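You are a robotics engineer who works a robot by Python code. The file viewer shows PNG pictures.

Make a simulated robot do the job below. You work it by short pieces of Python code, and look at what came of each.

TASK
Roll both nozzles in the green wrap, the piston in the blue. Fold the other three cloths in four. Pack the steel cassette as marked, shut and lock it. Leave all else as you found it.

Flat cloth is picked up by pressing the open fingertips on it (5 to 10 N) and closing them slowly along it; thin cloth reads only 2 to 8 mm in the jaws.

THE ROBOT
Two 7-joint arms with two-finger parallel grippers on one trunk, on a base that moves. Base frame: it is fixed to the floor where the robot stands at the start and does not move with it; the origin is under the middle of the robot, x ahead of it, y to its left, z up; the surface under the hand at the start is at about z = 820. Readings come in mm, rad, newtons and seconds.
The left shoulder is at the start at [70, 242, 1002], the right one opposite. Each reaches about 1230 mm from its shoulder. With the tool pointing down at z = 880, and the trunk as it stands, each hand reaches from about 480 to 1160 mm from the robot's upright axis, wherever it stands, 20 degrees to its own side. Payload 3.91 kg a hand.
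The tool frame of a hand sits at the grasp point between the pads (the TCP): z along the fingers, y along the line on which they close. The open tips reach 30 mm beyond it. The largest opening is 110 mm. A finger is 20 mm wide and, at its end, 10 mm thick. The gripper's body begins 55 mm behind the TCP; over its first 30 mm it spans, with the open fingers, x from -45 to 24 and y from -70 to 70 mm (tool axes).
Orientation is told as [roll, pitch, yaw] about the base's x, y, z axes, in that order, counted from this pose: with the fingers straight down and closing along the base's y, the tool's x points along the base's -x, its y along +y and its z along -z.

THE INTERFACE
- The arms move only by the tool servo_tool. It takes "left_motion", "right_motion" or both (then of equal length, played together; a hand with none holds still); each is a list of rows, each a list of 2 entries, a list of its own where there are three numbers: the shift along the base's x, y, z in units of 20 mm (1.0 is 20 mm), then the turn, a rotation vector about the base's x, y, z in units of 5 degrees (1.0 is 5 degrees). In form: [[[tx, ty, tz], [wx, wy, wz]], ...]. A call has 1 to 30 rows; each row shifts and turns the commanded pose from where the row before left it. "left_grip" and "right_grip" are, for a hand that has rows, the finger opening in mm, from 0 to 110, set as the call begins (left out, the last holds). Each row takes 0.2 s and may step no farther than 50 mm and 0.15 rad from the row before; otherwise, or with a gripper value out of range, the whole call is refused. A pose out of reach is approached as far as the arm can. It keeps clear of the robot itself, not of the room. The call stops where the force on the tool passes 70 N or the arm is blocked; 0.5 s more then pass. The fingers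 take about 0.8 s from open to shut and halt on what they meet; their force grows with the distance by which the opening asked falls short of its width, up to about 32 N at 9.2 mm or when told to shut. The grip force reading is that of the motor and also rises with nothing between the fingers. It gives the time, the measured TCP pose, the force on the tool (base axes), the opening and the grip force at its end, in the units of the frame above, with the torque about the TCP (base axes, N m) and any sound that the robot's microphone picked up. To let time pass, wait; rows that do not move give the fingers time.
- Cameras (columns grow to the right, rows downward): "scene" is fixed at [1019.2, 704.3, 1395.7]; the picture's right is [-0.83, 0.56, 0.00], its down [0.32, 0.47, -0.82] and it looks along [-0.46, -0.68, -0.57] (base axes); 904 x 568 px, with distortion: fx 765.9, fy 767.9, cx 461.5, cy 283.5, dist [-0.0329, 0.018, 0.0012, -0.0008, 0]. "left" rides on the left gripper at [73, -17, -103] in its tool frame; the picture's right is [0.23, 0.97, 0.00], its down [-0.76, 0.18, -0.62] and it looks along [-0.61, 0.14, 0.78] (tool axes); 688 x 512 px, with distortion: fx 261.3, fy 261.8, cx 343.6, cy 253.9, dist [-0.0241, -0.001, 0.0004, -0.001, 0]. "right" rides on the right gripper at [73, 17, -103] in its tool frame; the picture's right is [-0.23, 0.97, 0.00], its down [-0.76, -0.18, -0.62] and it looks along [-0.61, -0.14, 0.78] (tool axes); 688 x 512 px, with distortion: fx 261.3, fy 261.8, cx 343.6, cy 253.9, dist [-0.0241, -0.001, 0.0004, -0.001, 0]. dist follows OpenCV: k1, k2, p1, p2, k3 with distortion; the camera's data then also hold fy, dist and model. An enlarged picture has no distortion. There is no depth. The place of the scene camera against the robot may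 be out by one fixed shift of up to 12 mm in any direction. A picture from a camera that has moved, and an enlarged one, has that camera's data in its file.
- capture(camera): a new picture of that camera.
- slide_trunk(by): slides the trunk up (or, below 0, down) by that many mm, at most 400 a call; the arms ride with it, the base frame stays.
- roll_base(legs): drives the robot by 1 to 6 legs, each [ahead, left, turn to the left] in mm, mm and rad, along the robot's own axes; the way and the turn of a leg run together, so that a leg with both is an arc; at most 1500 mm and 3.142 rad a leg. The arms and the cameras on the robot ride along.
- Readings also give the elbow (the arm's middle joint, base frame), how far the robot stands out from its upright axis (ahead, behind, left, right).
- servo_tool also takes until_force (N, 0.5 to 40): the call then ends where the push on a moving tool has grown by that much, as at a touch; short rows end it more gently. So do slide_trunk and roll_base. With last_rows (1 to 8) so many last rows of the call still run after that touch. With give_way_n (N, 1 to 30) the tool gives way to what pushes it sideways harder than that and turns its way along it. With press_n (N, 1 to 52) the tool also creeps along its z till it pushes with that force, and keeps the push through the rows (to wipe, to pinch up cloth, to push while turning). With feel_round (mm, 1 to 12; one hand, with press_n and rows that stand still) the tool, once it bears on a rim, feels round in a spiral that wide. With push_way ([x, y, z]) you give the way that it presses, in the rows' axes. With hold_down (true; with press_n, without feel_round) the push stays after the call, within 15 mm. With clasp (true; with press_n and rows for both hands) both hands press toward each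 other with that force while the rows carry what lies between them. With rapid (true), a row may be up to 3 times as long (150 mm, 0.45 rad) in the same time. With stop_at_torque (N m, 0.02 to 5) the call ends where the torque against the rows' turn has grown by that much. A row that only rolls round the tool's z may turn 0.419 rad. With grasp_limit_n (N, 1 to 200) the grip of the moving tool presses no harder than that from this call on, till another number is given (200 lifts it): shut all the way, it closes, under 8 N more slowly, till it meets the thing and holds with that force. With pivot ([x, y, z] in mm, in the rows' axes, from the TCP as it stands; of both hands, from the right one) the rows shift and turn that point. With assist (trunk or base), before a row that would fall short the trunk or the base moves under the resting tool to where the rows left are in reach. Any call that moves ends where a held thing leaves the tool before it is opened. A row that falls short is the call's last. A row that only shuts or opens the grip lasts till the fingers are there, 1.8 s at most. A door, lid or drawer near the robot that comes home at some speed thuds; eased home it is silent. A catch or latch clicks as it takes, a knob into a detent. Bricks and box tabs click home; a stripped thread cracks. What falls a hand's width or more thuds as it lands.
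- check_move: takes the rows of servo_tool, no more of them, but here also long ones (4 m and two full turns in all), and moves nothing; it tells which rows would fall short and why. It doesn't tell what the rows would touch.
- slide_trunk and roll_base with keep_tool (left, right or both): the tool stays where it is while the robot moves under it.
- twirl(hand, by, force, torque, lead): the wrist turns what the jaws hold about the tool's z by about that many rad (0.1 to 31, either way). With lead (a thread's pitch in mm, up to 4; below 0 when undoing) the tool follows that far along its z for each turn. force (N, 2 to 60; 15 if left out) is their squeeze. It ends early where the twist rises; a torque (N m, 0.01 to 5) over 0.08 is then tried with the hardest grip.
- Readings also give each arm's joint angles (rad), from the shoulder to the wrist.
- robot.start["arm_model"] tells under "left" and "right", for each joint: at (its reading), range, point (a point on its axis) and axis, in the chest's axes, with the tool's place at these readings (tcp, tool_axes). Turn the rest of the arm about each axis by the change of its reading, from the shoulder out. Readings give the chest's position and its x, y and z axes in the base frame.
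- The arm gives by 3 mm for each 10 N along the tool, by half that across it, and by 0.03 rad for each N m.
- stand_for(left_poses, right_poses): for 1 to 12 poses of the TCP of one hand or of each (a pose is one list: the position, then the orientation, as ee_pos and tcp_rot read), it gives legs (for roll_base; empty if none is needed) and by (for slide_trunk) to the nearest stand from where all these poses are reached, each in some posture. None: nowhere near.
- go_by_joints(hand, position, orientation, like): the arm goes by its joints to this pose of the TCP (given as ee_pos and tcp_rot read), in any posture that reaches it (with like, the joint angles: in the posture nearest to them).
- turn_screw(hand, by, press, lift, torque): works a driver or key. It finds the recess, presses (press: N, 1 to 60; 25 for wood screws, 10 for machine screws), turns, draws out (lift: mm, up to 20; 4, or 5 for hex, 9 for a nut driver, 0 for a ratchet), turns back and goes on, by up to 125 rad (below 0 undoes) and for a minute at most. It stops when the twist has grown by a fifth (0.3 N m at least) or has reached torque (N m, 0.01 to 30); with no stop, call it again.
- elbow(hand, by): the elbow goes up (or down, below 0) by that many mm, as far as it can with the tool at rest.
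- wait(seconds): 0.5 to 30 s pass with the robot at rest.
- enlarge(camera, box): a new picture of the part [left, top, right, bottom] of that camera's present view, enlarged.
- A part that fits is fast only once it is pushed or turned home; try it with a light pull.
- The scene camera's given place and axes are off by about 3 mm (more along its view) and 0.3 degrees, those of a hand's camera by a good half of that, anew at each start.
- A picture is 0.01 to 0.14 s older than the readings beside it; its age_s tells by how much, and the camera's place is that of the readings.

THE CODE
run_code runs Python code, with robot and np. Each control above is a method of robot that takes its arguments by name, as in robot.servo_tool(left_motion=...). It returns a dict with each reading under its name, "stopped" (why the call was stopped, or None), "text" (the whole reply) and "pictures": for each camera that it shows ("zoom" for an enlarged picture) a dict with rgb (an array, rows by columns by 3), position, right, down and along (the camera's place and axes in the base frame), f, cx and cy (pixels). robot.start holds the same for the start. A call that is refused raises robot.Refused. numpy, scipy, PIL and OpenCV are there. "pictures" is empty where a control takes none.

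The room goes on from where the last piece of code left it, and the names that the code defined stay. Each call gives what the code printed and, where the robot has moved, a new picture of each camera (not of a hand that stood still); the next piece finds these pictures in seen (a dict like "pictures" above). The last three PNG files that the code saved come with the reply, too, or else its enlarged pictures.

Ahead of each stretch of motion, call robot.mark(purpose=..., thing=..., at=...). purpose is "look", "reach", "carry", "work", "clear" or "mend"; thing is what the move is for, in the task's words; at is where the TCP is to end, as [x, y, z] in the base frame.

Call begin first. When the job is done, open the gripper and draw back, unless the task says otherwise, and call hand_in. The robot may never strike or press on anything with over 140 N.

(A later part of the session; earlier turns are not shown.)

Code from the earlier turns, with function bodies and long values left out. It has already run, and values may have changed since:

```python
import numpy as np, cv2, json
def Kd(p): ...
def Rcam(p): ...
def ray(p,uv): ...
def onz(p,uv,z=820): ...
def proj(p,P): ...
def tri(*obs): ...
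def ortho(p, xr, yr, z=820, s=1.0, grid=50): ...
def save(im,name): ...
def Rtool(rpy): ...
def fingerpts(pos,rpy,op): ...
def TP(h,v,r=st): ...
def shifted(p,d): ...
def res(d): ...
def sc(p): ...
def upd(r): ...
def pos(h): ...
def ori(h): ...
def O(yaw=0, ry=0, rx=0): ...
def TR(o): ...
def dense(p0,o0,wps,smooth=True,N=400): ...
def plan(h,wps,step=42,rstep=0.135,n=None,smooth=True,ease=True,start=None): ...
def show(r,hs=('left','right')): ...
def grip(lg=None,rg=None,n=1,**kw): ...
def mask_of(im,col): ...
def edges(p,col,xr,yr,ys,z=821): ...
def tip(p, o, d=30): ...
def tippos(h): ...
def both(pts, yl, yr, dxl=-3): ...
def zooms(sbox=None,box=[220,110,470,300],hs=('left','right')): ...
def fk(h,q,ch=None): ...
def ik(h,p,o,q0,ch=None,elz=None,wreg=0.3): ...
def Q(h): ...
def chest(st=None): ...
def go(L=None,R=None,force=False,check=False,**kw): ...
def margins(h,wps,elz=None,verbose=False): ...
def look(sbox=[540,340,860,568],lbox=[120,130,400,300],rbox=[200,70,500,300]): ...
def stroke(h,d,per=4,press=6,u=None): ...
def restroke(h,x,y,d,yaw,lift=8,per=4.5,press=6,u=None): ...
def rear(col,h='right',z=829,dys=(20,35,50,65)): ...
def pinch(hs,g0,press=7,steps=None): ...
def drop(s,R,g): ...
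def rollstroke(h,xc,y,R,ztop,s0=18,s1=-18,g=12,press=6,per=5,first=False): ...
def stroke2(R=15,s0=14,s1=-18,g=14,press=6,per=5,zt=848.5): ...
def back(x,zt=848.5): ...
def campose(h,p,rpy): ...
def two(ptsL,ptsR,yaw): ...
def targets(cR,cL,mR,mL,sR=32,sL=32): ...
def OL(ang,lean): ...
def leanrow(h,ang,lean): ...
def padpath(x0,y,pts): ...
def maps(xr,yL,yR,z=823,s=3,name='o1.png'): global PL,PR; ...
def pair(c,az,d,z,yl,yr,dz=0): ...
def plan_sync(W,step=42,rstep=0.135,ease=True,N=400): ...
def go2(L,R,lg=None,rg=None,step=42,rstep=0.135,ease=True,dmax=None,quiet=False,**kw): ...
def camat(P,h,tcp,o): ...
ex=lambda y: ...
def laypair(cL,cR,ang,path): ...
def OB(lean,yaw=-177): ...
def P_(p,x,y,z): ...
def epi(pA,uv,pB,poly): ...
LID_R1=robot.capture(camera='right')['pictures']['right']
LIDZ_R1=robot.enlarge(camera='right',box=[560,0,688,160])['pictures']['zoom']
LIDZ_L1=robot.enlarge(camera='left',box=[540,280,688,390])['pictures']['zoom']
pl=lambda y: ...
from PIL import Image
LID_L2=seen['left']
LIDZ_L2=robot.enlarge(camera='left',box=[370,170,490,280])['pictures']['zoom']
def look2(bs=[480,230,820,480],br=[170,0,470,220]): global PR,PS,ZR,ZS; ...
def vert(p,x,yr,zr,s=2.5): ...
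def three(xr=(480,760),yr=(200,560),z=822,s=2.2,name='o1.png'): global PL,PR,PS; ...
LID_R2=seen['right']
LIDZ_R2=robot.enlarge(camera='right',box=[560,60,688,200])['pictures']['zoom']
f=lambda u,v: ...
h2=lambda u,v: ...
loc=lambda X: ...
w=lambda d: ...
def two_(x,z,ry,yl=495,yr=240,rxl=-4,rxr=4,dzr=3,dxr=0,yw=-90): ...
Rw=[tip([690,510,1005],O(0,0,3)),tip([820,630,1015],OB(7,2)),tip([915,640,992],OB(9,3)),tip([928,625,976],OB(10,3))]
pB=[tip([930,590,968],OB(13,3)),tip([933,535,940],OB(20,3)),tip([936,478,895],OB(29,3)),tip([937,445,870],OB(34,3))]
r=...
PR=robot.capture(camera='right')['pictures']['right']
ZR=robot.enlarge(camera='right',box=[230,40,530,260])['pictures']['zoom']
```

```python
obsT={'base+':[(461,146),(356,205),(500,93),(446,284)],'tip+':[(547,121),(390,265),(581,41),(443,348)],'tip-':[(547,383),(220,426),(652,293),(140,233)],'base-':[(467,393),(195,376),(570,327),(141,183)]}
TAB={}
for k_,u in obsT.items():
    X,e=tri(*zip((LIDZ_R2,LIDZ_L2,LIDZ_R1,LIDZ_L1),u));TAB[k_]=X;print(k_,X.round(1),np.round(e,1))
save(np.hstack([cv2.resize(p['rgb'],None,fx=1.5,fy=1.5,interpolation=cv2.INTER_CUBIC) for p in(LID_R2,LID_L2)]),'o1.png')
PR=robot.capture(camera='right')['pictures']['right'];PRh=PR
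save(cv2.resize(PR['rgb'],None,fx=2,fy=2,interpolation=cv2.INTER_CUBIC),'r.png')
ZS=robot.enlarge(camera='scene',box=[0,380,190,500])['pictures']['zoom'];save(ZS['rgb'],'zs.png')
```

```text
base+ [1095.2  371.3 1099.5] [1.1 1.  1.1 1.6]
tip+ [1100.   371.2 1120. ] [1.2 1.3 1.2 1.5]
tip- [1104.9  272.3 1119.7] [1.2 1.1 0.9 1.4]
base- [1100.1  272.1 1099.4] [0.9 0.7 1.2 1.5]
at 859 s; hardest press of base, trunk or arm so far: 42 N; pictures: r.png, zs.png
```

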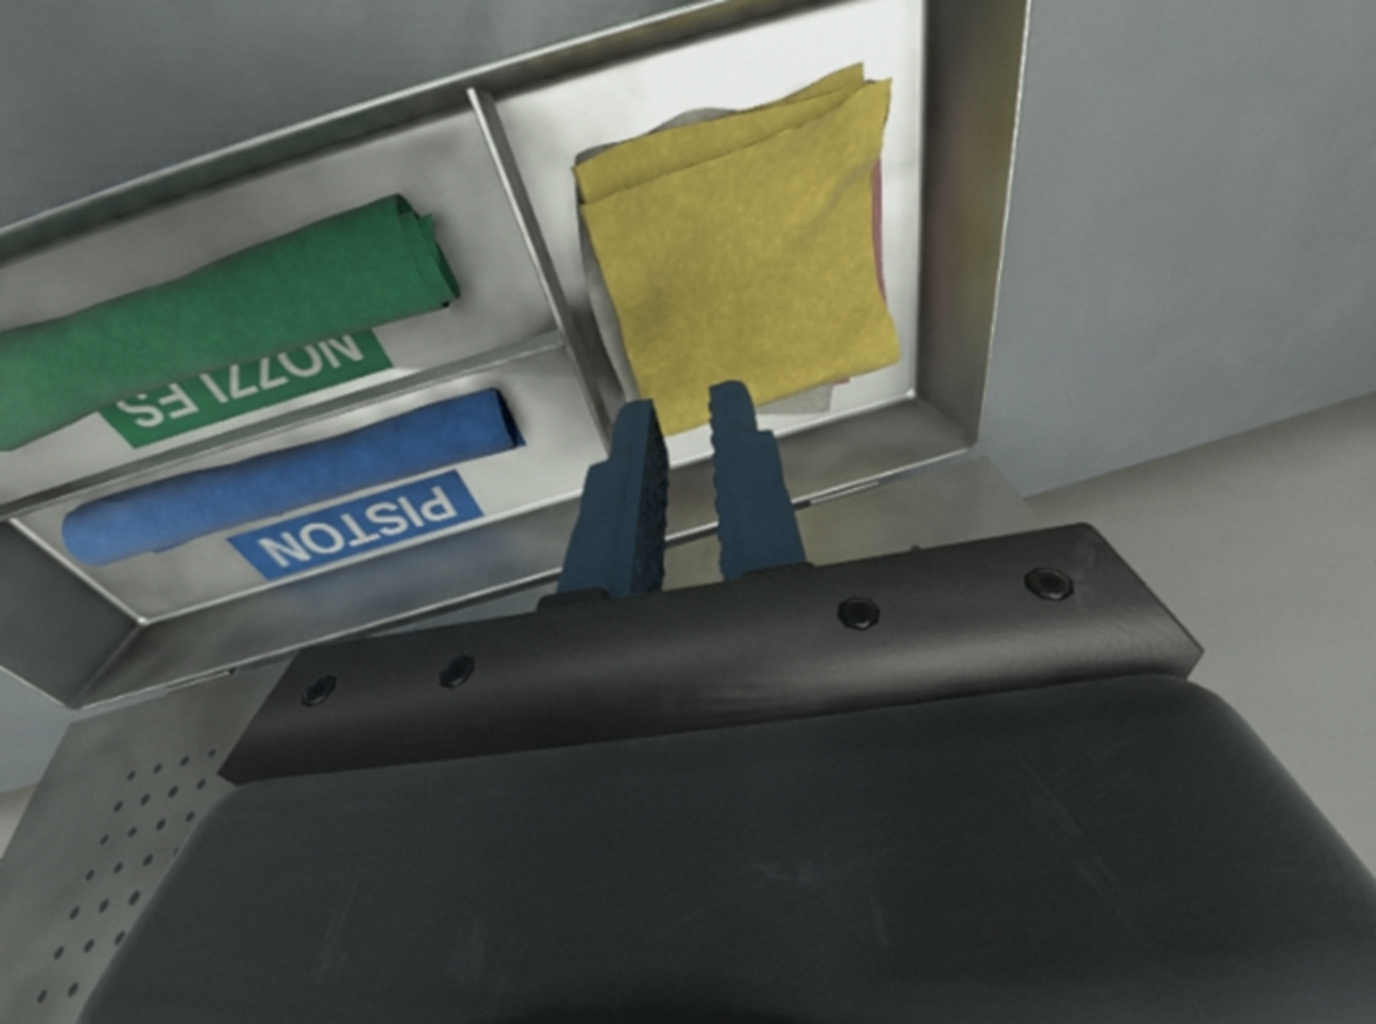

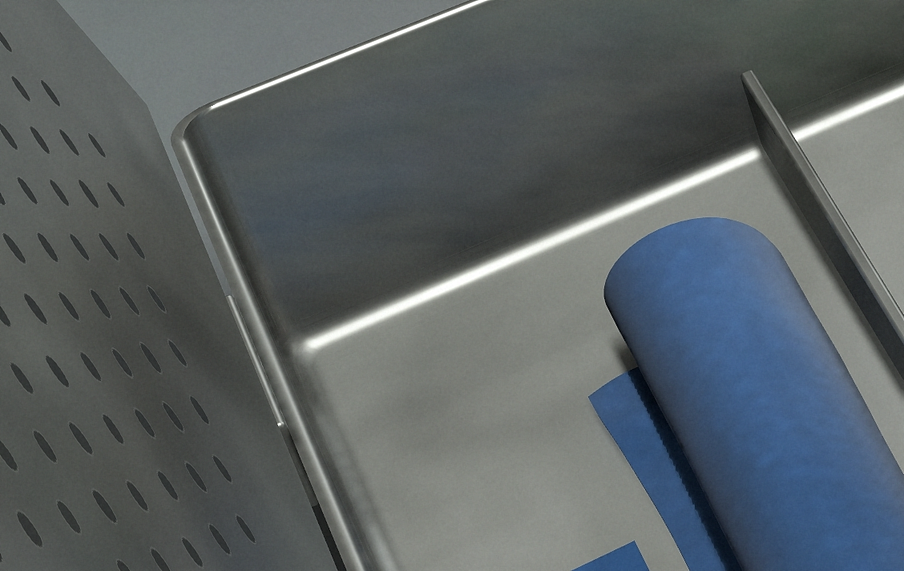

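```python
print('far table edge',[onz(PRh,h2(*u),820).round() for u in[(1040,494),(1200,442),(1370,394)]])
# hinge knuckles
Zh=robot.enlarge(camera='right',box=[380,210,510,270])['pictures']['zoom'];save(Zh['rgb'],'r.png')
print('knuckle R at z=889',[onz(sc(ZS),u,889).round(1) for u in[(230,297),(281,426)]])
print('knuckle R rightcam',[onz(PRh,h2(*u),889).round(1) for u in[(170,688),(232,671)]],'L',[onz(PRh,h2(*u),889).round(1) for u in[(812,502),(876,483)]])
print('tri knuckle',tri((sc(ZS),(281,426)),(PRh,h2(232,671))))
print('lid low corner',tri((sc(ZS),(147,105)),(PRh,h2(72,722))))
print('rim corner',tri((sc(ZS),(175,135)),(PRh,h2(75,708))))
```

```text
far table edge [array([1153.,  704.,  820.]), array([1142.,  843.,  820.]), array([1138., 1004.,  820.])]
knuckle R at z=889 [array([1061.8,  109. ,  889. ]), array([1060.1,  147.8,  889. ])]
knuckle R rightcam [array([1063.9,  110.4,  889. ]), array([1062.6,  148.8,  889. ])] L [array([1045.3,  490.8,  889. ]), array([1043.2,  528. ,  889. ])]
tri knuckle (array([1059.90368742,  152.04915156,  892.21415984]), [0.42065765760173623, 0.4206576576016654])
lid low corner (array([1065.25932136,   53.28401461,  895.64363382]), [0.12546741502199302, 0.12546741502184322])
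rim corner (array([1062.68377637,   52.43128613,  887.04849944]), [0.9997594151194226, 0.9997594151193653])
at 859 s; hardest press of base, trunk or arm so far: 42 N; pictures: r.png
```

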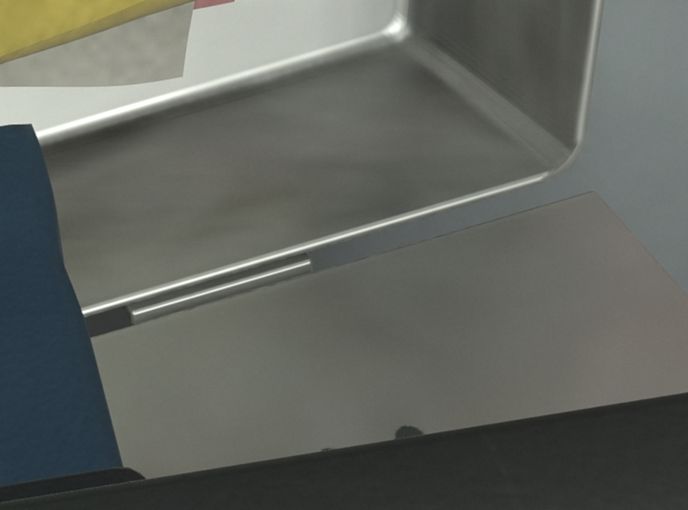

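```python
Hh=np.array([1052,321.7,890.]);ux=np.array([np.cos(np.radians(2.8)),np.sin(np.radians(2.8)),0]);uz=np.array([0,0,1.])
def lidpt(phi,rad): return Hh+rad*(np.sin(np.radians(phi))*ux+np.cos(np.radians(phi))*uz)-[0,2.4,0]
def lidpose(phi,lam,rad=226,back=0):
    o=OL(2.8,lam);return tip(lidpt(phi,rad)-TR(o)[:,2]*back,o,d=21)
print(lidpt(12.4,235.3),lidpt(-90,235.3))
arc=[lidpose(p_,l_) for p_,l_ in[(12.4,-15),(0,-18),(-15,-24),(-30,-31),(-45,-38),(-60,-45),(-75,-52),(-88,-58)]]
app=[tip([945,400,1060],O(-25,-8,6)),tip([1000,350,1150],O(-68,-14,2)),lidpose(12.4,-15,back=48)]
print(margins('right',app),margins('right',app+arc));go(R=app+arc,check=True)
```

```text
[1102.46689992  321.76824319 1119.81098709] [816.98091588 307.80564917 890.        ]
((0.13, 6), 0.0, 1123) ((0.14, 6), 0.0, 1123)
CHECK every row is in reach {'right': ((0.14, 6), 0.0, 1123)}
at 859 s; hardest press of base, trunk or arm so far: 42 N; pictures: scene
```

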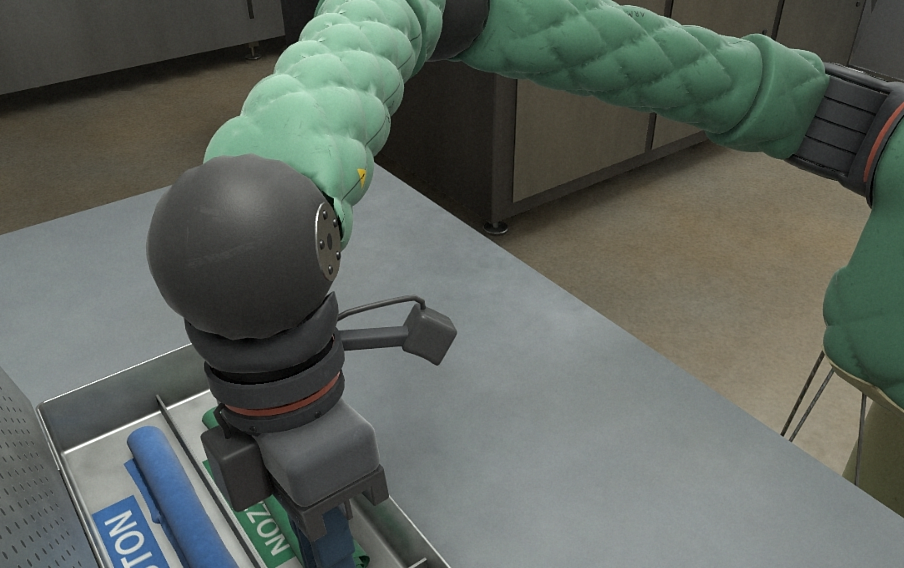

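```python
robot.mark(purpose='reach',thing='lid of the steel cassette',at=list(arc[0][0].round()))
r=go(R=app,rg=30,step=32)
print(tippos('right'))
PR=robot.capture(camera='right')['pictures']['right']
im=cv2.resize(PR['rgb'],None,fx=2,fy=2,interpolation=cv2.INTER_CUBIC).copy()
for k_,X in TAB.items():
    u=proj(PR,[X])[0]*2+0.5;cv2.circle(im,(int(u[0]),int(u[1])),5,(255,0,0),1)
save(im,'r.png')
```

```text
t 863.4 stopped: None {}
  right [1082.6, 320.7, 1176.7] [ 15.   -0.1 -87.2] F [0.2, 0.6, 0.3] op 29.7 gf 0.1 q [2.108, 0.274, -1.979, 0.829, -1.148, 1.504, -1.117]
[1090.36396211  321.02113235 1147.72384141]
at 863 s; hardest press of base, trunk or arm so far: 42 N; pictures: scene, right, r.png
```

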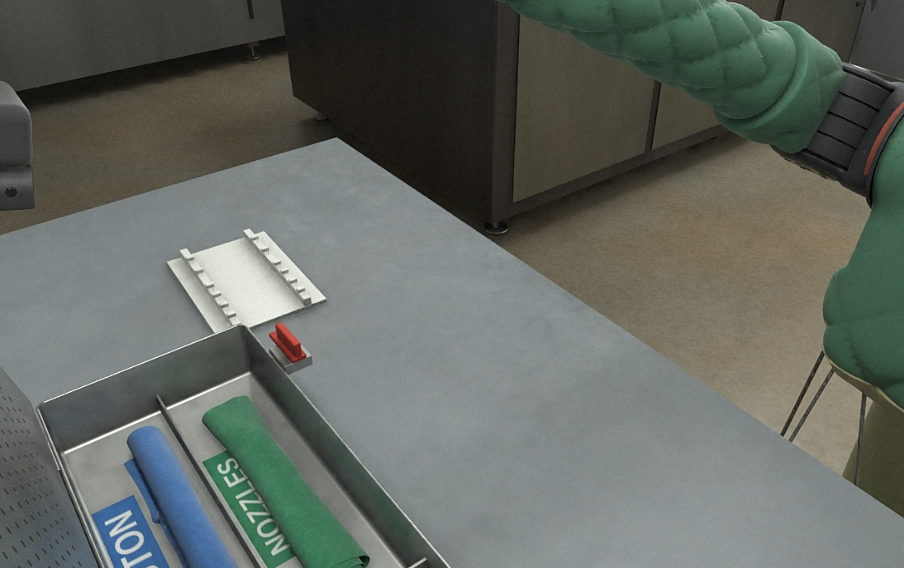

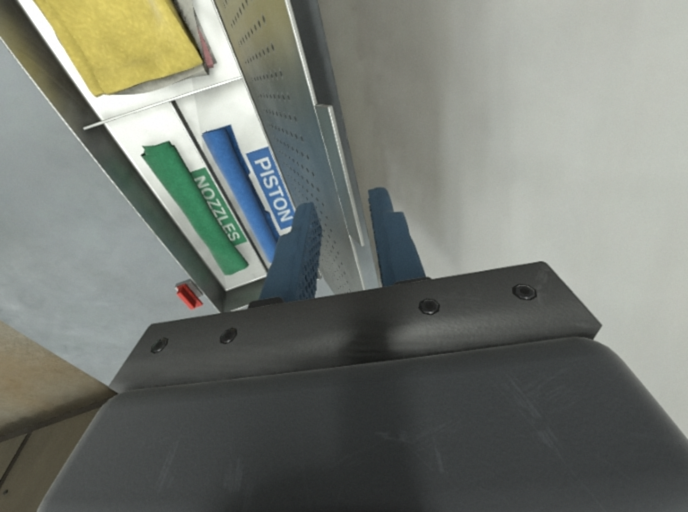

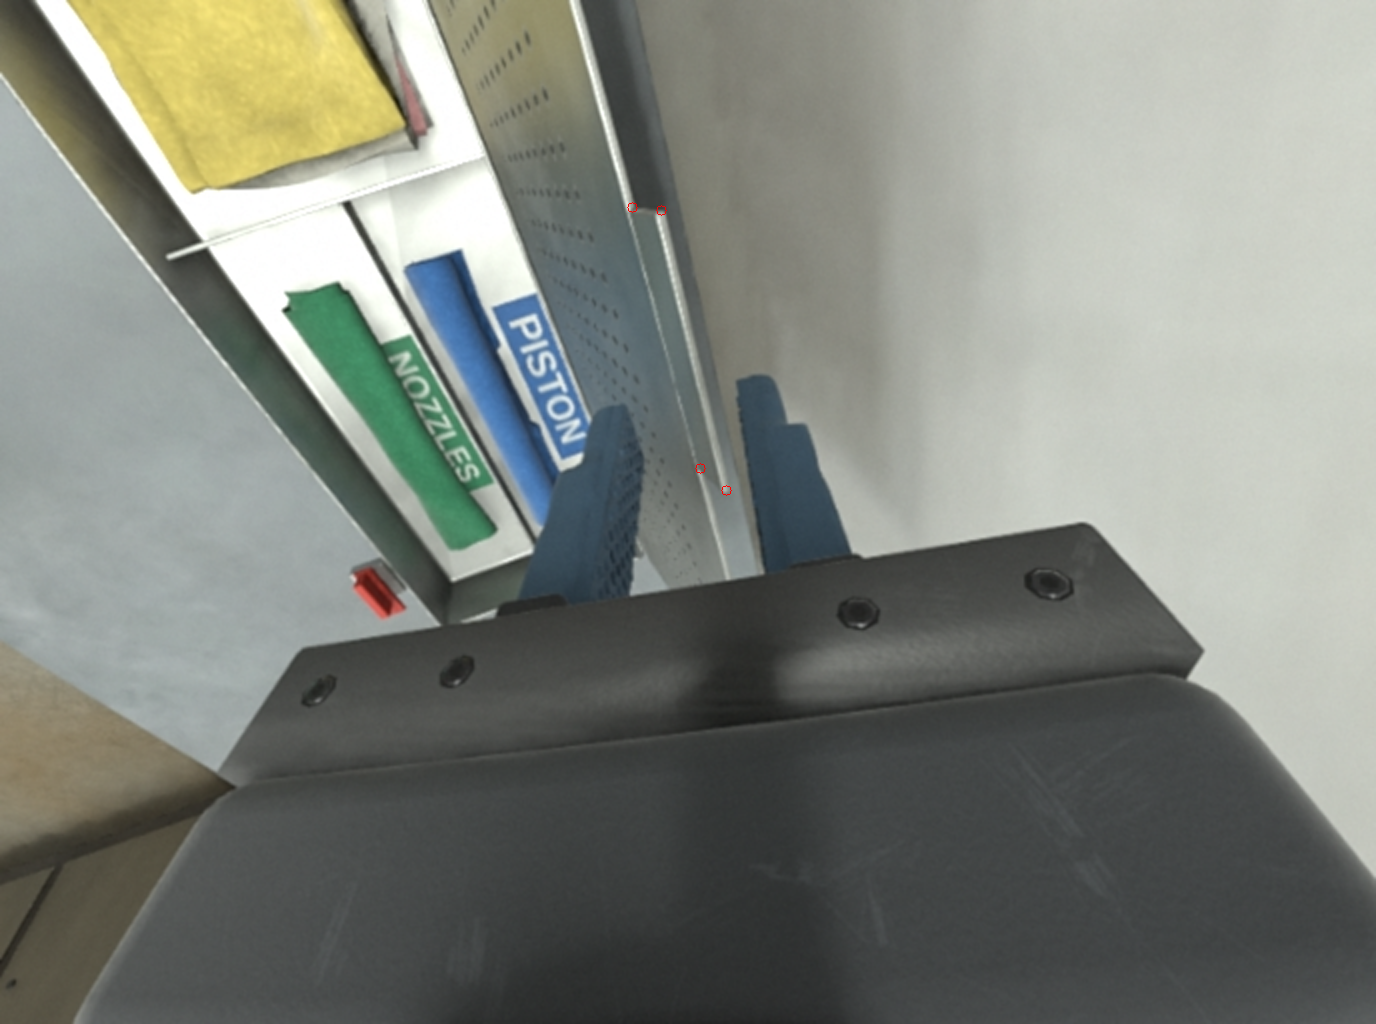

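```python
r=go(R=[arc[0]],rg=30,step=12)
assert np.linalg.norm(r['right_wrist_force'])<5
robot.mark(purpose='work',thing='lid of the steel cassette',at=list(arc[-1][0].round()))
r=go(R=[lidpose(6,-16.5)]+arc[1:4],rg=21,step=14)
print(r['text'][:300])
ZR=robot.enlarge(camera='right',box=[230,100,470,280])['pictures']['zoom'];save(ZR['rgb'],'r.png')
```

```text
t 865.5 stopped: None {}
  right [1094.1, 321.1, 1131.0] [ 15.   -0.1 -87.2] F [0.1, 0.4, 0.2] op 29.7 gf 0.1 q [2.075, 0.281, -2.005, 0.855, -1.148, 1.445, -1.105]
t 868.8 stopped: None {}
  right [928.3, 313.2, 1104.5] [ 30.7   0.  -87.3] F [-1.8, 0.8, 0.0] op 20.9 gf 0.7 q [2.299, 0.593, -2.093, 1.646, -1.426, 1.131, -0.618]
time_s: 868.8
left_ee_pos: [633.4, 770.3, 1006.4]
left_tcp_rot: [-0.038, -0.431, -0.817]
left_wrist_force: [-0.6, 0.1, -0.2]
left_wrist_torque: [-0.02, -0.09, -0.01]
left_opening: 29.8
left_finger_force: 0.1
left_joint angles: [2.056, 1.297, -1.702, 2.246, 1.857, -1.314, 0.129]
left_elbow: [263.0, 1
at 869 s; hardest press of base, trunk or arm so far: 42 N; pictures: scene, right, r.png
```

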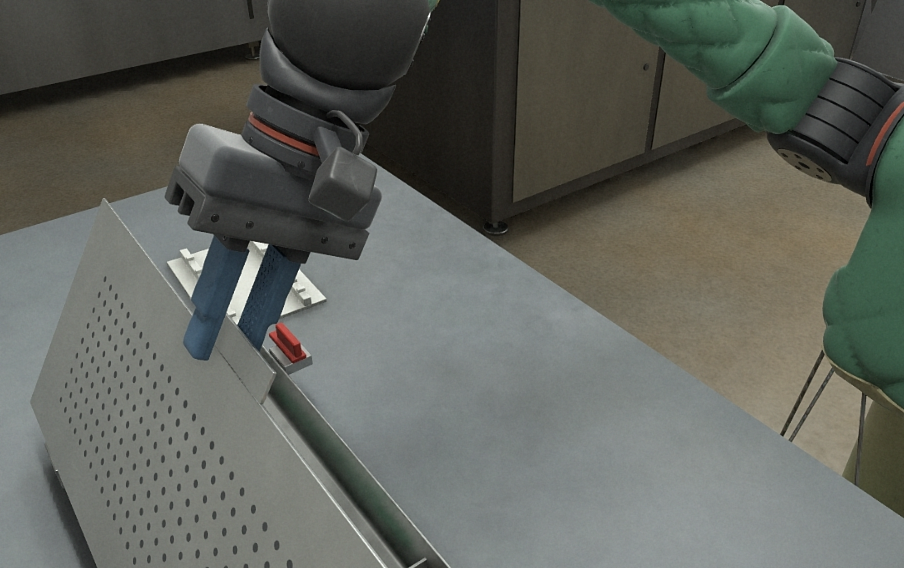

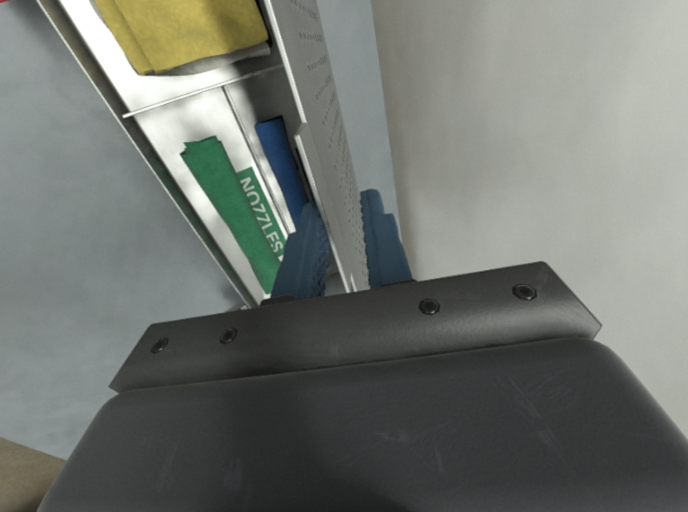

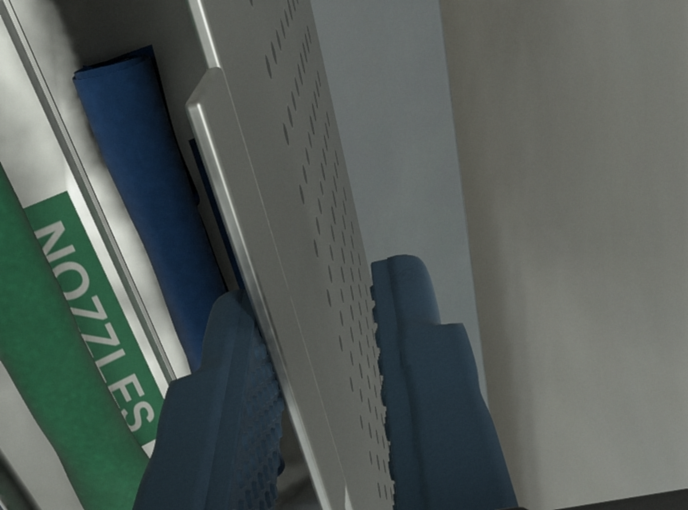

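```python
r=go(R=arc[4:7]+[lidpose(-83,-56)],step=15)
print(r['right_elbow'])
r=go(R=[lidpose(-89.2,-58)],step=4)
print([l for l in r['text'].split('\n') if 'sound' in l or 'heard' in l or 'thud' in l or 'click' in l])
ZR=robot.enlarge(camera='right',box=[230,100,470,280])['pictures']['zoom'];save(ZR['rgb'],'r.png')
ZS=robot.enlarge(camera='scene',box=[200,290,560,568])['pictures']['zoom'];save(ZS['rgb'],'zs.png')
```

```text
t 872.4 stopped: None {}
  right [809.9, 307.5, 928.4] [ 56.2   0.  -87.2] F [-1.5, 1.3, -1.3] op 21.1 gf 1.1 q [2.159, 0.771, -2.182, 2.204, -2.417, 1.087, 0.148]
[472.0, -139.0, 1213.0]
t 874.3 stopped: None {}
  right [809.0, 308.0, 905.6] [ 57.9   0.  -87.1] F [-0.6, 1.9, 1.0] op 20.7 gf 0.0 q [2.121, 0.77, -2.196, 2.215, -2.51, 1.1, 0.202]
[]
at 874 s; hardest press of base, trunk or arm so far: 42 N; pictures: scene, right, r.png, zs.png
```

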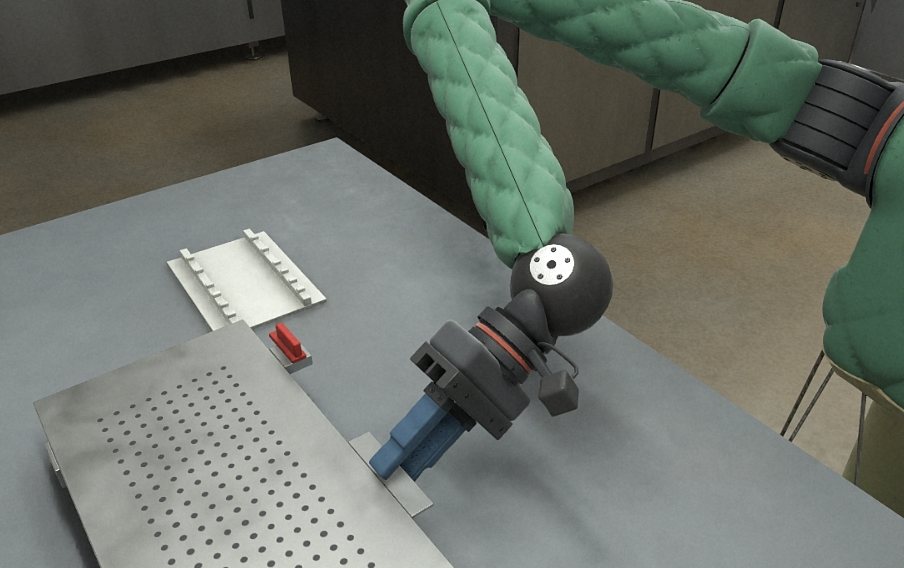

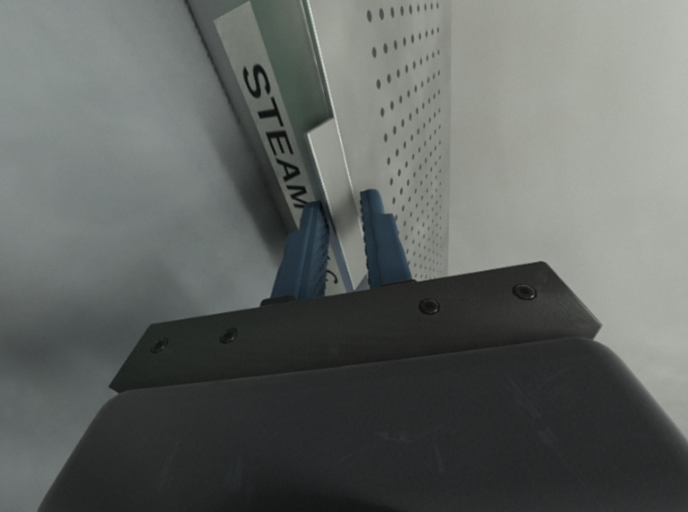

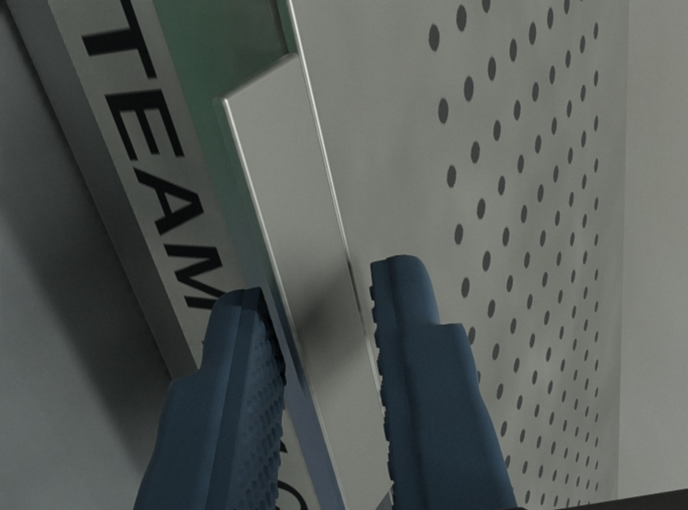

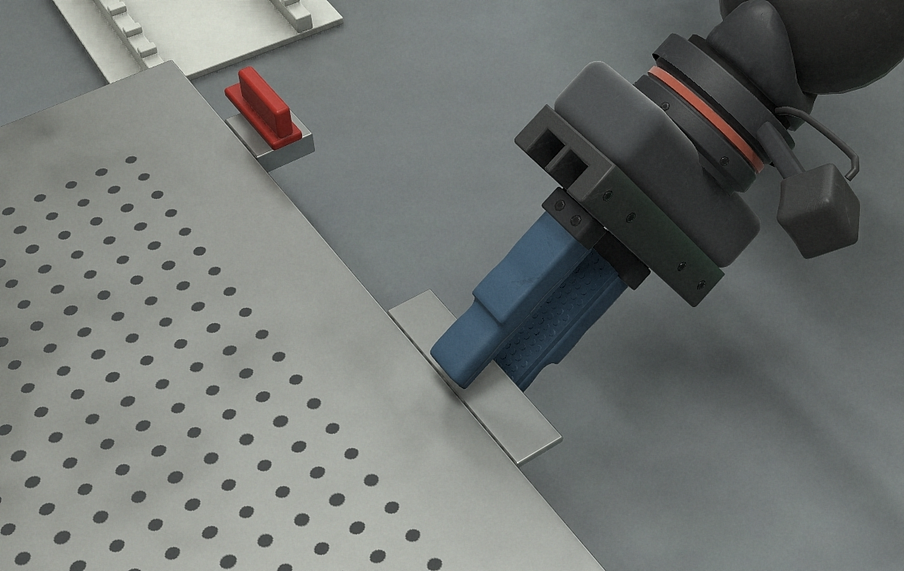

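```python
robot.mark(purpose='clear',thing='lid of the steel cassette',at=[765,306,925])
p=tippos('right');o58=OL(2.8,-58)
r=go(R=[tip(p+[-18,-1,5],o58),tip(p+[-40,-2,16],OL(2.8,-55))],step=12,quiet=True)
robot.mark(purpose='reach',thing='latches of the steel cassette',at=[835,117,975])
Rw=[tip([780,270,940],OL(2.8,-40)),tip([805,180,965],OL(2.8,-16)),tip([834,118,948],OL(2.8,0))]
Lw=[tip([690,700,985],O(-60,-12,-14)),tip([775,570,975],O(-78,-5,-5)),tip([816,497,948],OL(2.8,0))]
r=go2(Lw,Rw,lg=34,rg=34,step=30)
PL=robot.capture(camera='left')['pictures']['left'];PR=robot.capture(camera='right')['pictures']['right']
ZL=robot.enlarge(camera='left',box=[240,70,450,230])['pictures']['zoom'];ZR=robot.enlarge(camera='right',box=[230,70,440,230])['pictures']['zoom']
ZS=robot.enlarge(camera='scene',box=[220,290,370,390])['pictures']['zoom']
save(np.hstack([ZL['rgb'],ZR['rgb']]),'o1.png');save(ZS['rgb'],'zs.png')
```

```text
t 879.5 stopped: None {}
  left [816.9, 496.8, 977.5] [ -0.1   0.  -87.2] F [-0.1, 0.4, -0.3] op 33.7 gf 0.1 q [1.946, 0.513, -1.747, 1.695, 1.888, -1.541, -0.389]
  right [835.2, 117.7, 976.8] [  0.1  -0.2 -87.3] F [0.0, -0.1, -0.3] op 33.7 gf 0.0 q [2.22, 0.883, -2.14, 1.723, -1.197, 1.471, -0.899]
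at 880 s; hardest press of base, trunk or arm so far: 42 N; pictures: scene, right, left, o1.png, zs.png
```

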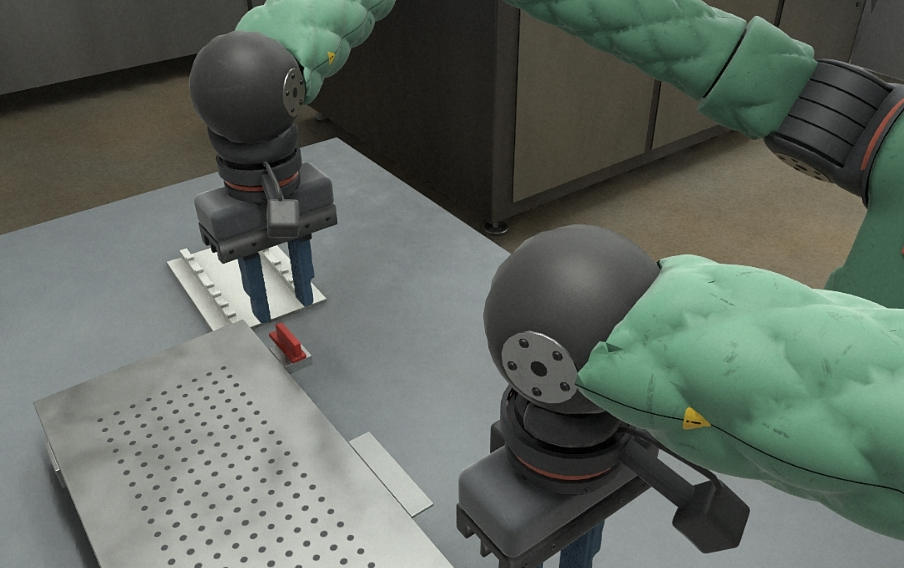

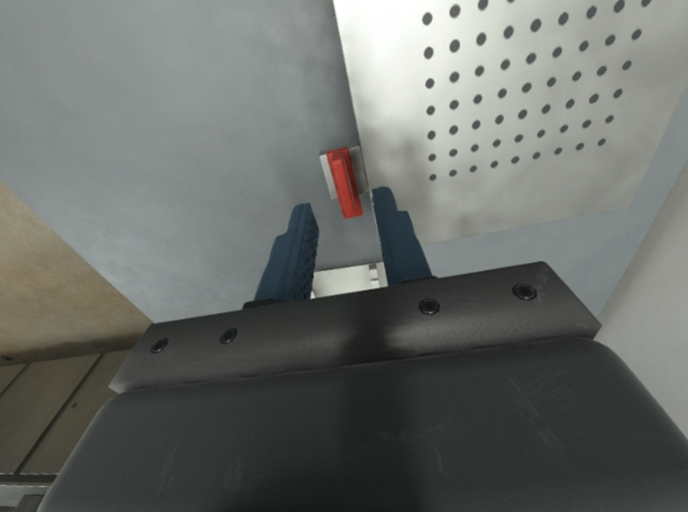

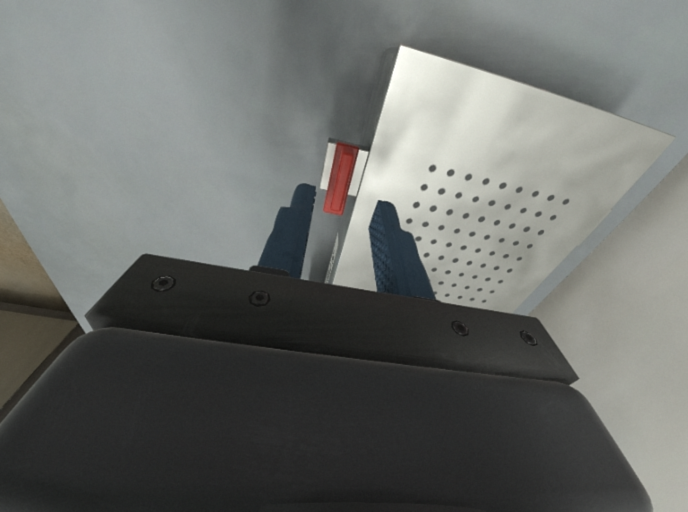

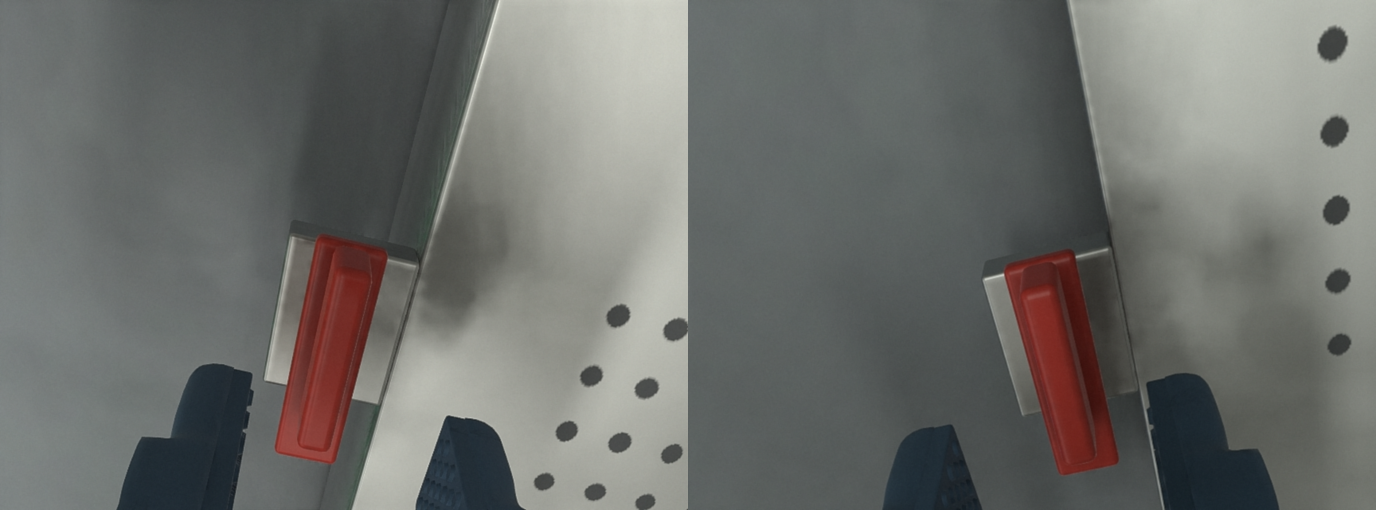

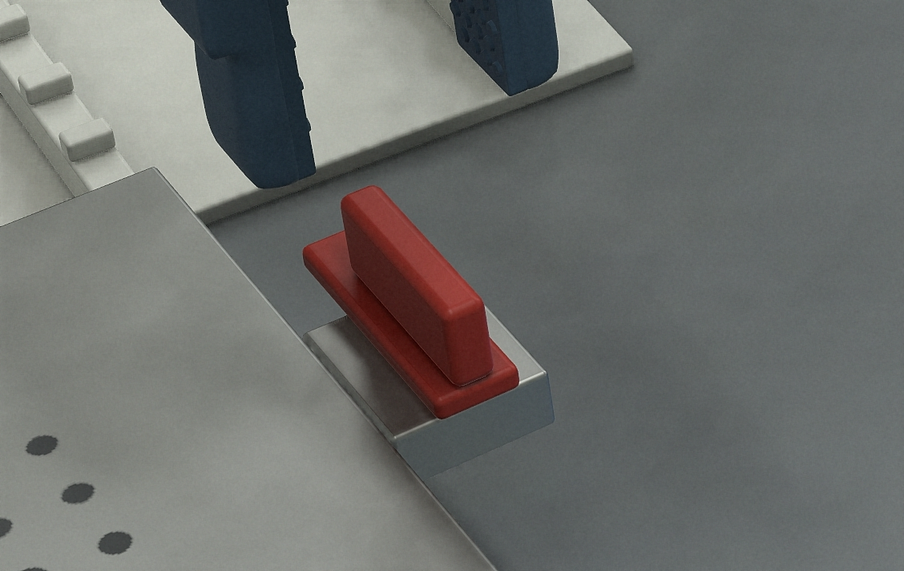

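```python
S_=sc(ZS);R_=lambda u,v:(u-688,v)
F={'h+y+x':((449,312),R_(1056,286)),'h+y-x':((481,299),R_(1024,291)),'h-y+x':((344,199),R_(1096,457)),'h-y-x':((374,186),R_(1066,463)),
'p+y+x':((440,408),R_(1075,255)),'p+y-x':((517,375),R_(1005,270)),'p-y+x':((305,252),R_(1118,463)),
'b+y+x':((397,438),R_(1111,246)),'b+y-x':((547,373),R_(984,277)),'b-y+x':((307,335),R_(1138,390))}
for k_,(a,b) in F.items(): X,e=tri((S_,a),(ZR,b));print(k_,X.round(1),np.round(e,1))
print('lid corner',tri((S_,(155,168)),(PR,(630,207))))
print('R bracket',[onz(ZR,R_(*u),889).round(1) for u in[(984,277),(1111,246),(1022,414),(1138,390)]])
print('L bracket',[onz(ZL,u,889).round(1) for u in[(290,236),(419,264),(265,381),(380,405)]])
print('L handle',[onz(ZL,u,915).round(1) for u in[(335,268),(369,275),(298,446),(330,451)]])
print('R handle',[onz(ZR,R_(*u),915).round(1) for u in[(1024,291),(1056,286),(1066,463),(1096,457)]])
```

```text
h+y+x [837.6 137.  916. ] [1.1 1.1]
h+y-x [831.4 137.  916.1] [0.7 0.7]
h-y+x [839.7  97.  915.5] [1. 1.]
h-y-x [833.1  95.9 914.7] [0.4 0.4]
p+y+x [841.7 136.4 896.3] [1.1 1.1]
p+y-x [826.4 135.6 896. ] [0.5 0.5]
p-y+x [844.1  83.5 896.8] [0.9 0.9]
b+y+x [849.7 135.9 893.3] [1.1 1.1]
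b+y-x [820.8 134.  892.5] [0.8 0.8]
b-y+x [851.6 100.8 892.9] [1. 1.]
lid corner (array([ 897.22221794,  169.63284746, 1016.59902066]), [22.79928590058359, 22.799285900583385])
R bracket [array([821. , 132.7, 889. ]), array([850.8, 134.2, 889. ]), array([822.4,  97.2, 889. ]), array([852.5,  98.4, 889. ])]
L bracket [array([801.2, 514.7, 889. ]), array([831.1, 516.8, 889. ]), array([803.5, 479.3, 889. ]), array([833.2, 480.9, 889. ])]
L handle [array([810.7, 518.5, 915. ]), array([817.6, 519.1, 915. ]), array([813.4, 477.9, 915. ]), array([820.7, 478.7, 915. ])]
R handle [array([832. , 136.4, 915. ]), array([838.5, 136.3, 915. ]), array([833.4,  95.9, 915. ]), array([840.5,  96.2, 915. ])]
at 880 s; hardest press of base, trunk or arm so far: 42 N; pictures: none, as the robot has not moved
```

```python
aR=np.array([835.7,117.0]);aL=np.array([815.9,498.6])
lp=lambda a,z,ang:tip([a[0],a[1],z],OL(2.8+ang,0))
robot.mark(purpose='reach',thing='latches of the steel cassette',at=[836,117,931])
r=go2([lp(aL,901,0)],[lp(aR,901.5,0)],lg=24,rg=24,step=14)
assert max(np.linalg.norm(r[h+'_wrist_force']) for h in('left','right'))<5
r=grip(lg=0,rg=0,n=3)
robot.mark(purpose='work',thing='latches of the steel cassette',at=[836,117,931])
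rows=[[[0,0,0],[0,0,1.0]]]*9
r=upd(robot.servo_tool(left_motion=rows,right_motion=rows,stop_at_torque=0.7));show(r)
print(r['left_wrist_torque'],r['right_wrist_torque'],[l for l in r['text'].split('\n') if 'sound' in l or 'heard' in l or 'click' in l])
ZL=robot.enlarge(camera='left',box=[250,120,450,270])['pictures']['zoom'];ZR=robot.enlarge(camera='right',box=[240,120,440,270])['pictures']['zoom']
ZS=robot.enlarge(camera='scene',box=[220,290,370,390])['pictures']['zoom']
save(np.hstack([ZL['rgb'],ZR['rgb']]),'o1.png');save(ZS['rgb'],'zs.png')
```

```text
t 881.7 stopped: None {}
  left [815.6, 498.3, 931.5] [  0.2  -0.1 -87.3] F [0.0, -0.3, 0.1] op 23.8 gf 0.0 q [1.902, 0.522, -1.772, 1.726, 1.84, -1.489, -0.372]
  right [834.9, 117.8, 933.2] [  0.   -0.1 -87.2] F [-0.5, -0.2, 0.1] op 23.7 gf 0.0 q [2.169, 0.895, -2.149, 1.747, -1.237, 1.421, -0.883]
t 882.8 stopped: None {}
  left [815.4, 497.9, 931.0] [  0.   -0.1 -87. ] F [-2.0, 0.2, -0.1] op 7.8 gf 31.7 q [1.902, 0.52, -1.772, 1.724, 1.841, -1.491, -0.368]
  right [835.1, 117.5, 932.4] [  0.    0.  -87.2] F [-0.9, 0.1, 0.4] op 7.8 gf 31.3 q [2.168, 0.895, -2.149, 1.745, -1.237, 1.421, -0.885]
t 885.4 stopped: None {}
  left [815.5, 497.9, 931.1] [  0.    0.1 -42.2] F [-1.3, 1.6, -0.4] op 7.8 gf 31.9 q [1.948, 0.51, -1.833, 1.723, 1.876, -1.452, 0.401]
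  right [835.1, 117.4, 932.4] [  0.    0.  -42.5] F [-1.4, 2.6, 0.0] op 7.8 gf 31.9 q [2.115, 0.915, -2.073, 1.745, -1.271, 1.457, -1.653]
[0.03, 0.08, -0.04] [-0.18, -0.27, -0.02] []
at 885 s; hardest press of base, trunk or arm so far: 42 N; pictures: scene, right, left, o1.png, zs.png
```

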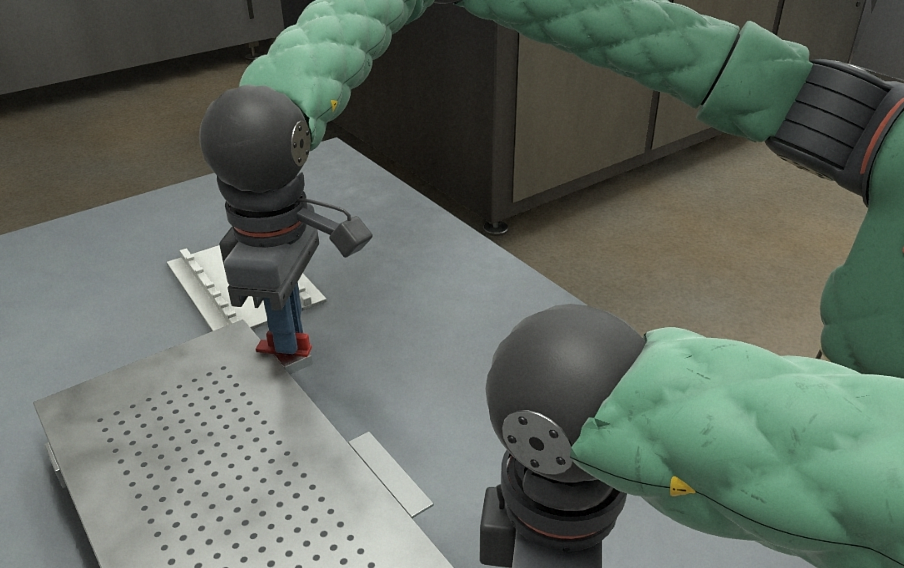

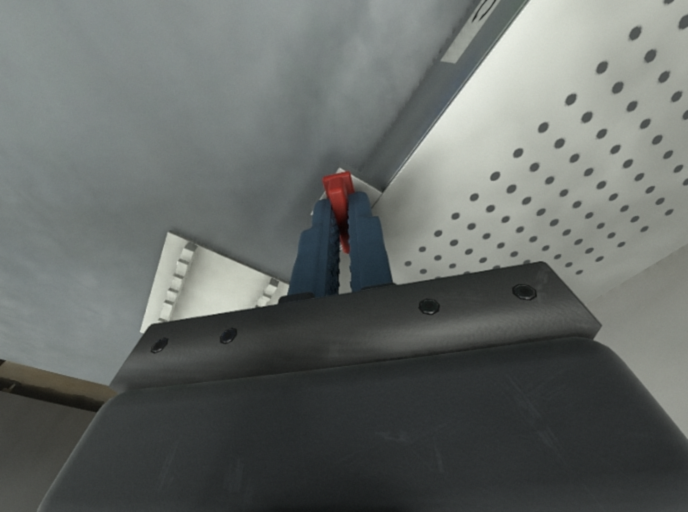

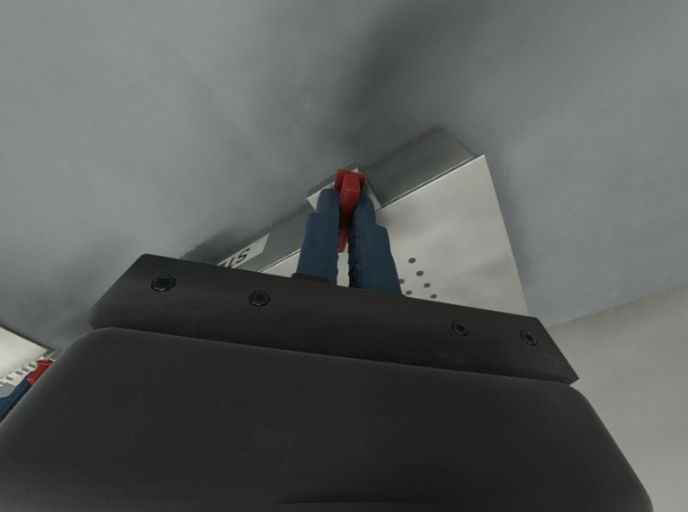

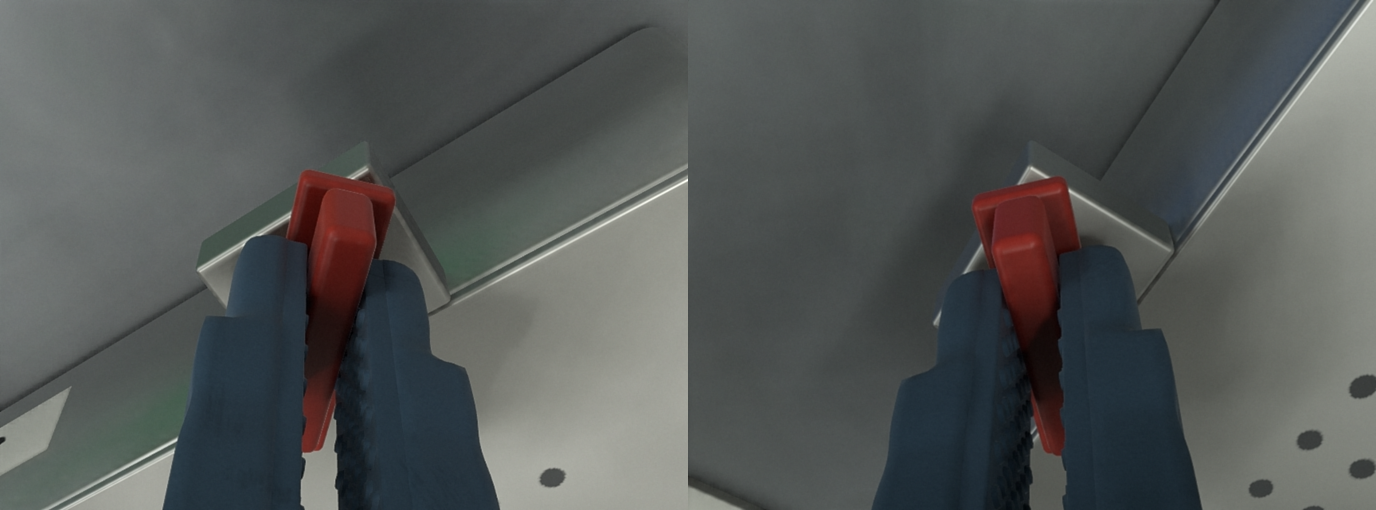

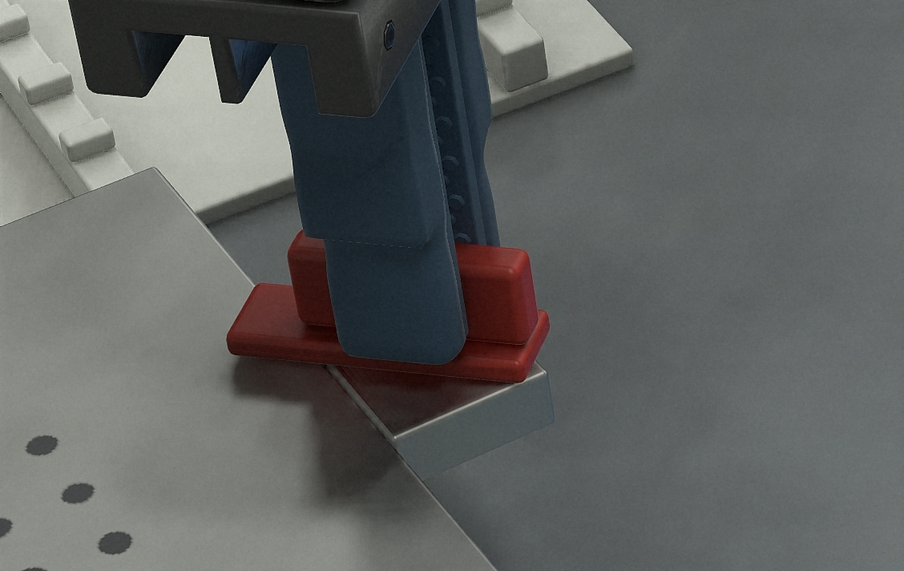

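```python
rows=[[[0,0,0],[0,0,1.0]]]*8+[[[0,0,0],[0,0,0.36]]]*4
r=upd(robot.servo_tool(left_motion=rows,right_motion=rows,stop_at_torque=0.3));show(r)
print(r['left_wrist_torque'],r['right_wrist_torque'],[l for l in r['text'].split('\n') if any(w in l for w in('sound','heard','click','torque has','stop'))])
ZL=robot.enlarge(camera='left',box=[250,120,450,270])['pictures']['zoom'];ZR=robot.enlarge(camera='right',box=[240,120,440,270])['pictures']['zoom']
ZS=robot.enlarge(camera='scene',box=[220,290,370,390])['pictures']['zoom']
save(np.hstack([ZL['rgb'],ZR['rgb']]),'o1.png');save(ZS['rgb'],'zs.png')
```

```text
t 888.3 stopped: stopped in row 12 (left hand): the torque grew by the amount asked; the commanded pose is now the measured one {'heard': 'click, click'}
  left [815.7, 497.9, 931.1] [0.  0.3 3.3] F [-1.4, 3.4, -0.2] op 7.7 gf 31.8 q [2.012, 0.49, -1.92, 1.719, 1.936, -1.393, 1.171]
  right [835.1, 117.3, 932.4] [0.  0.1 3.2] F [-1.4, 1.8, -0.1] op 7.8 gf 32.4 q [2.08, 0.925, -2.025, 1.744, -1.288, 1.484, -2.443]
[-0.02, -0.22, -0.19] [-0.03, -0.03, -0.14] ['heard: click, click', 'stops so far: 1', 'stopped in row 12 (left hand): the torque grew by the amount asked; the commanded pose is now the measured one']
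at 888 s; hardest press of base, trunk or arm so far: 42 N; pictures: scene, right, left, o1.png, zs.png
```

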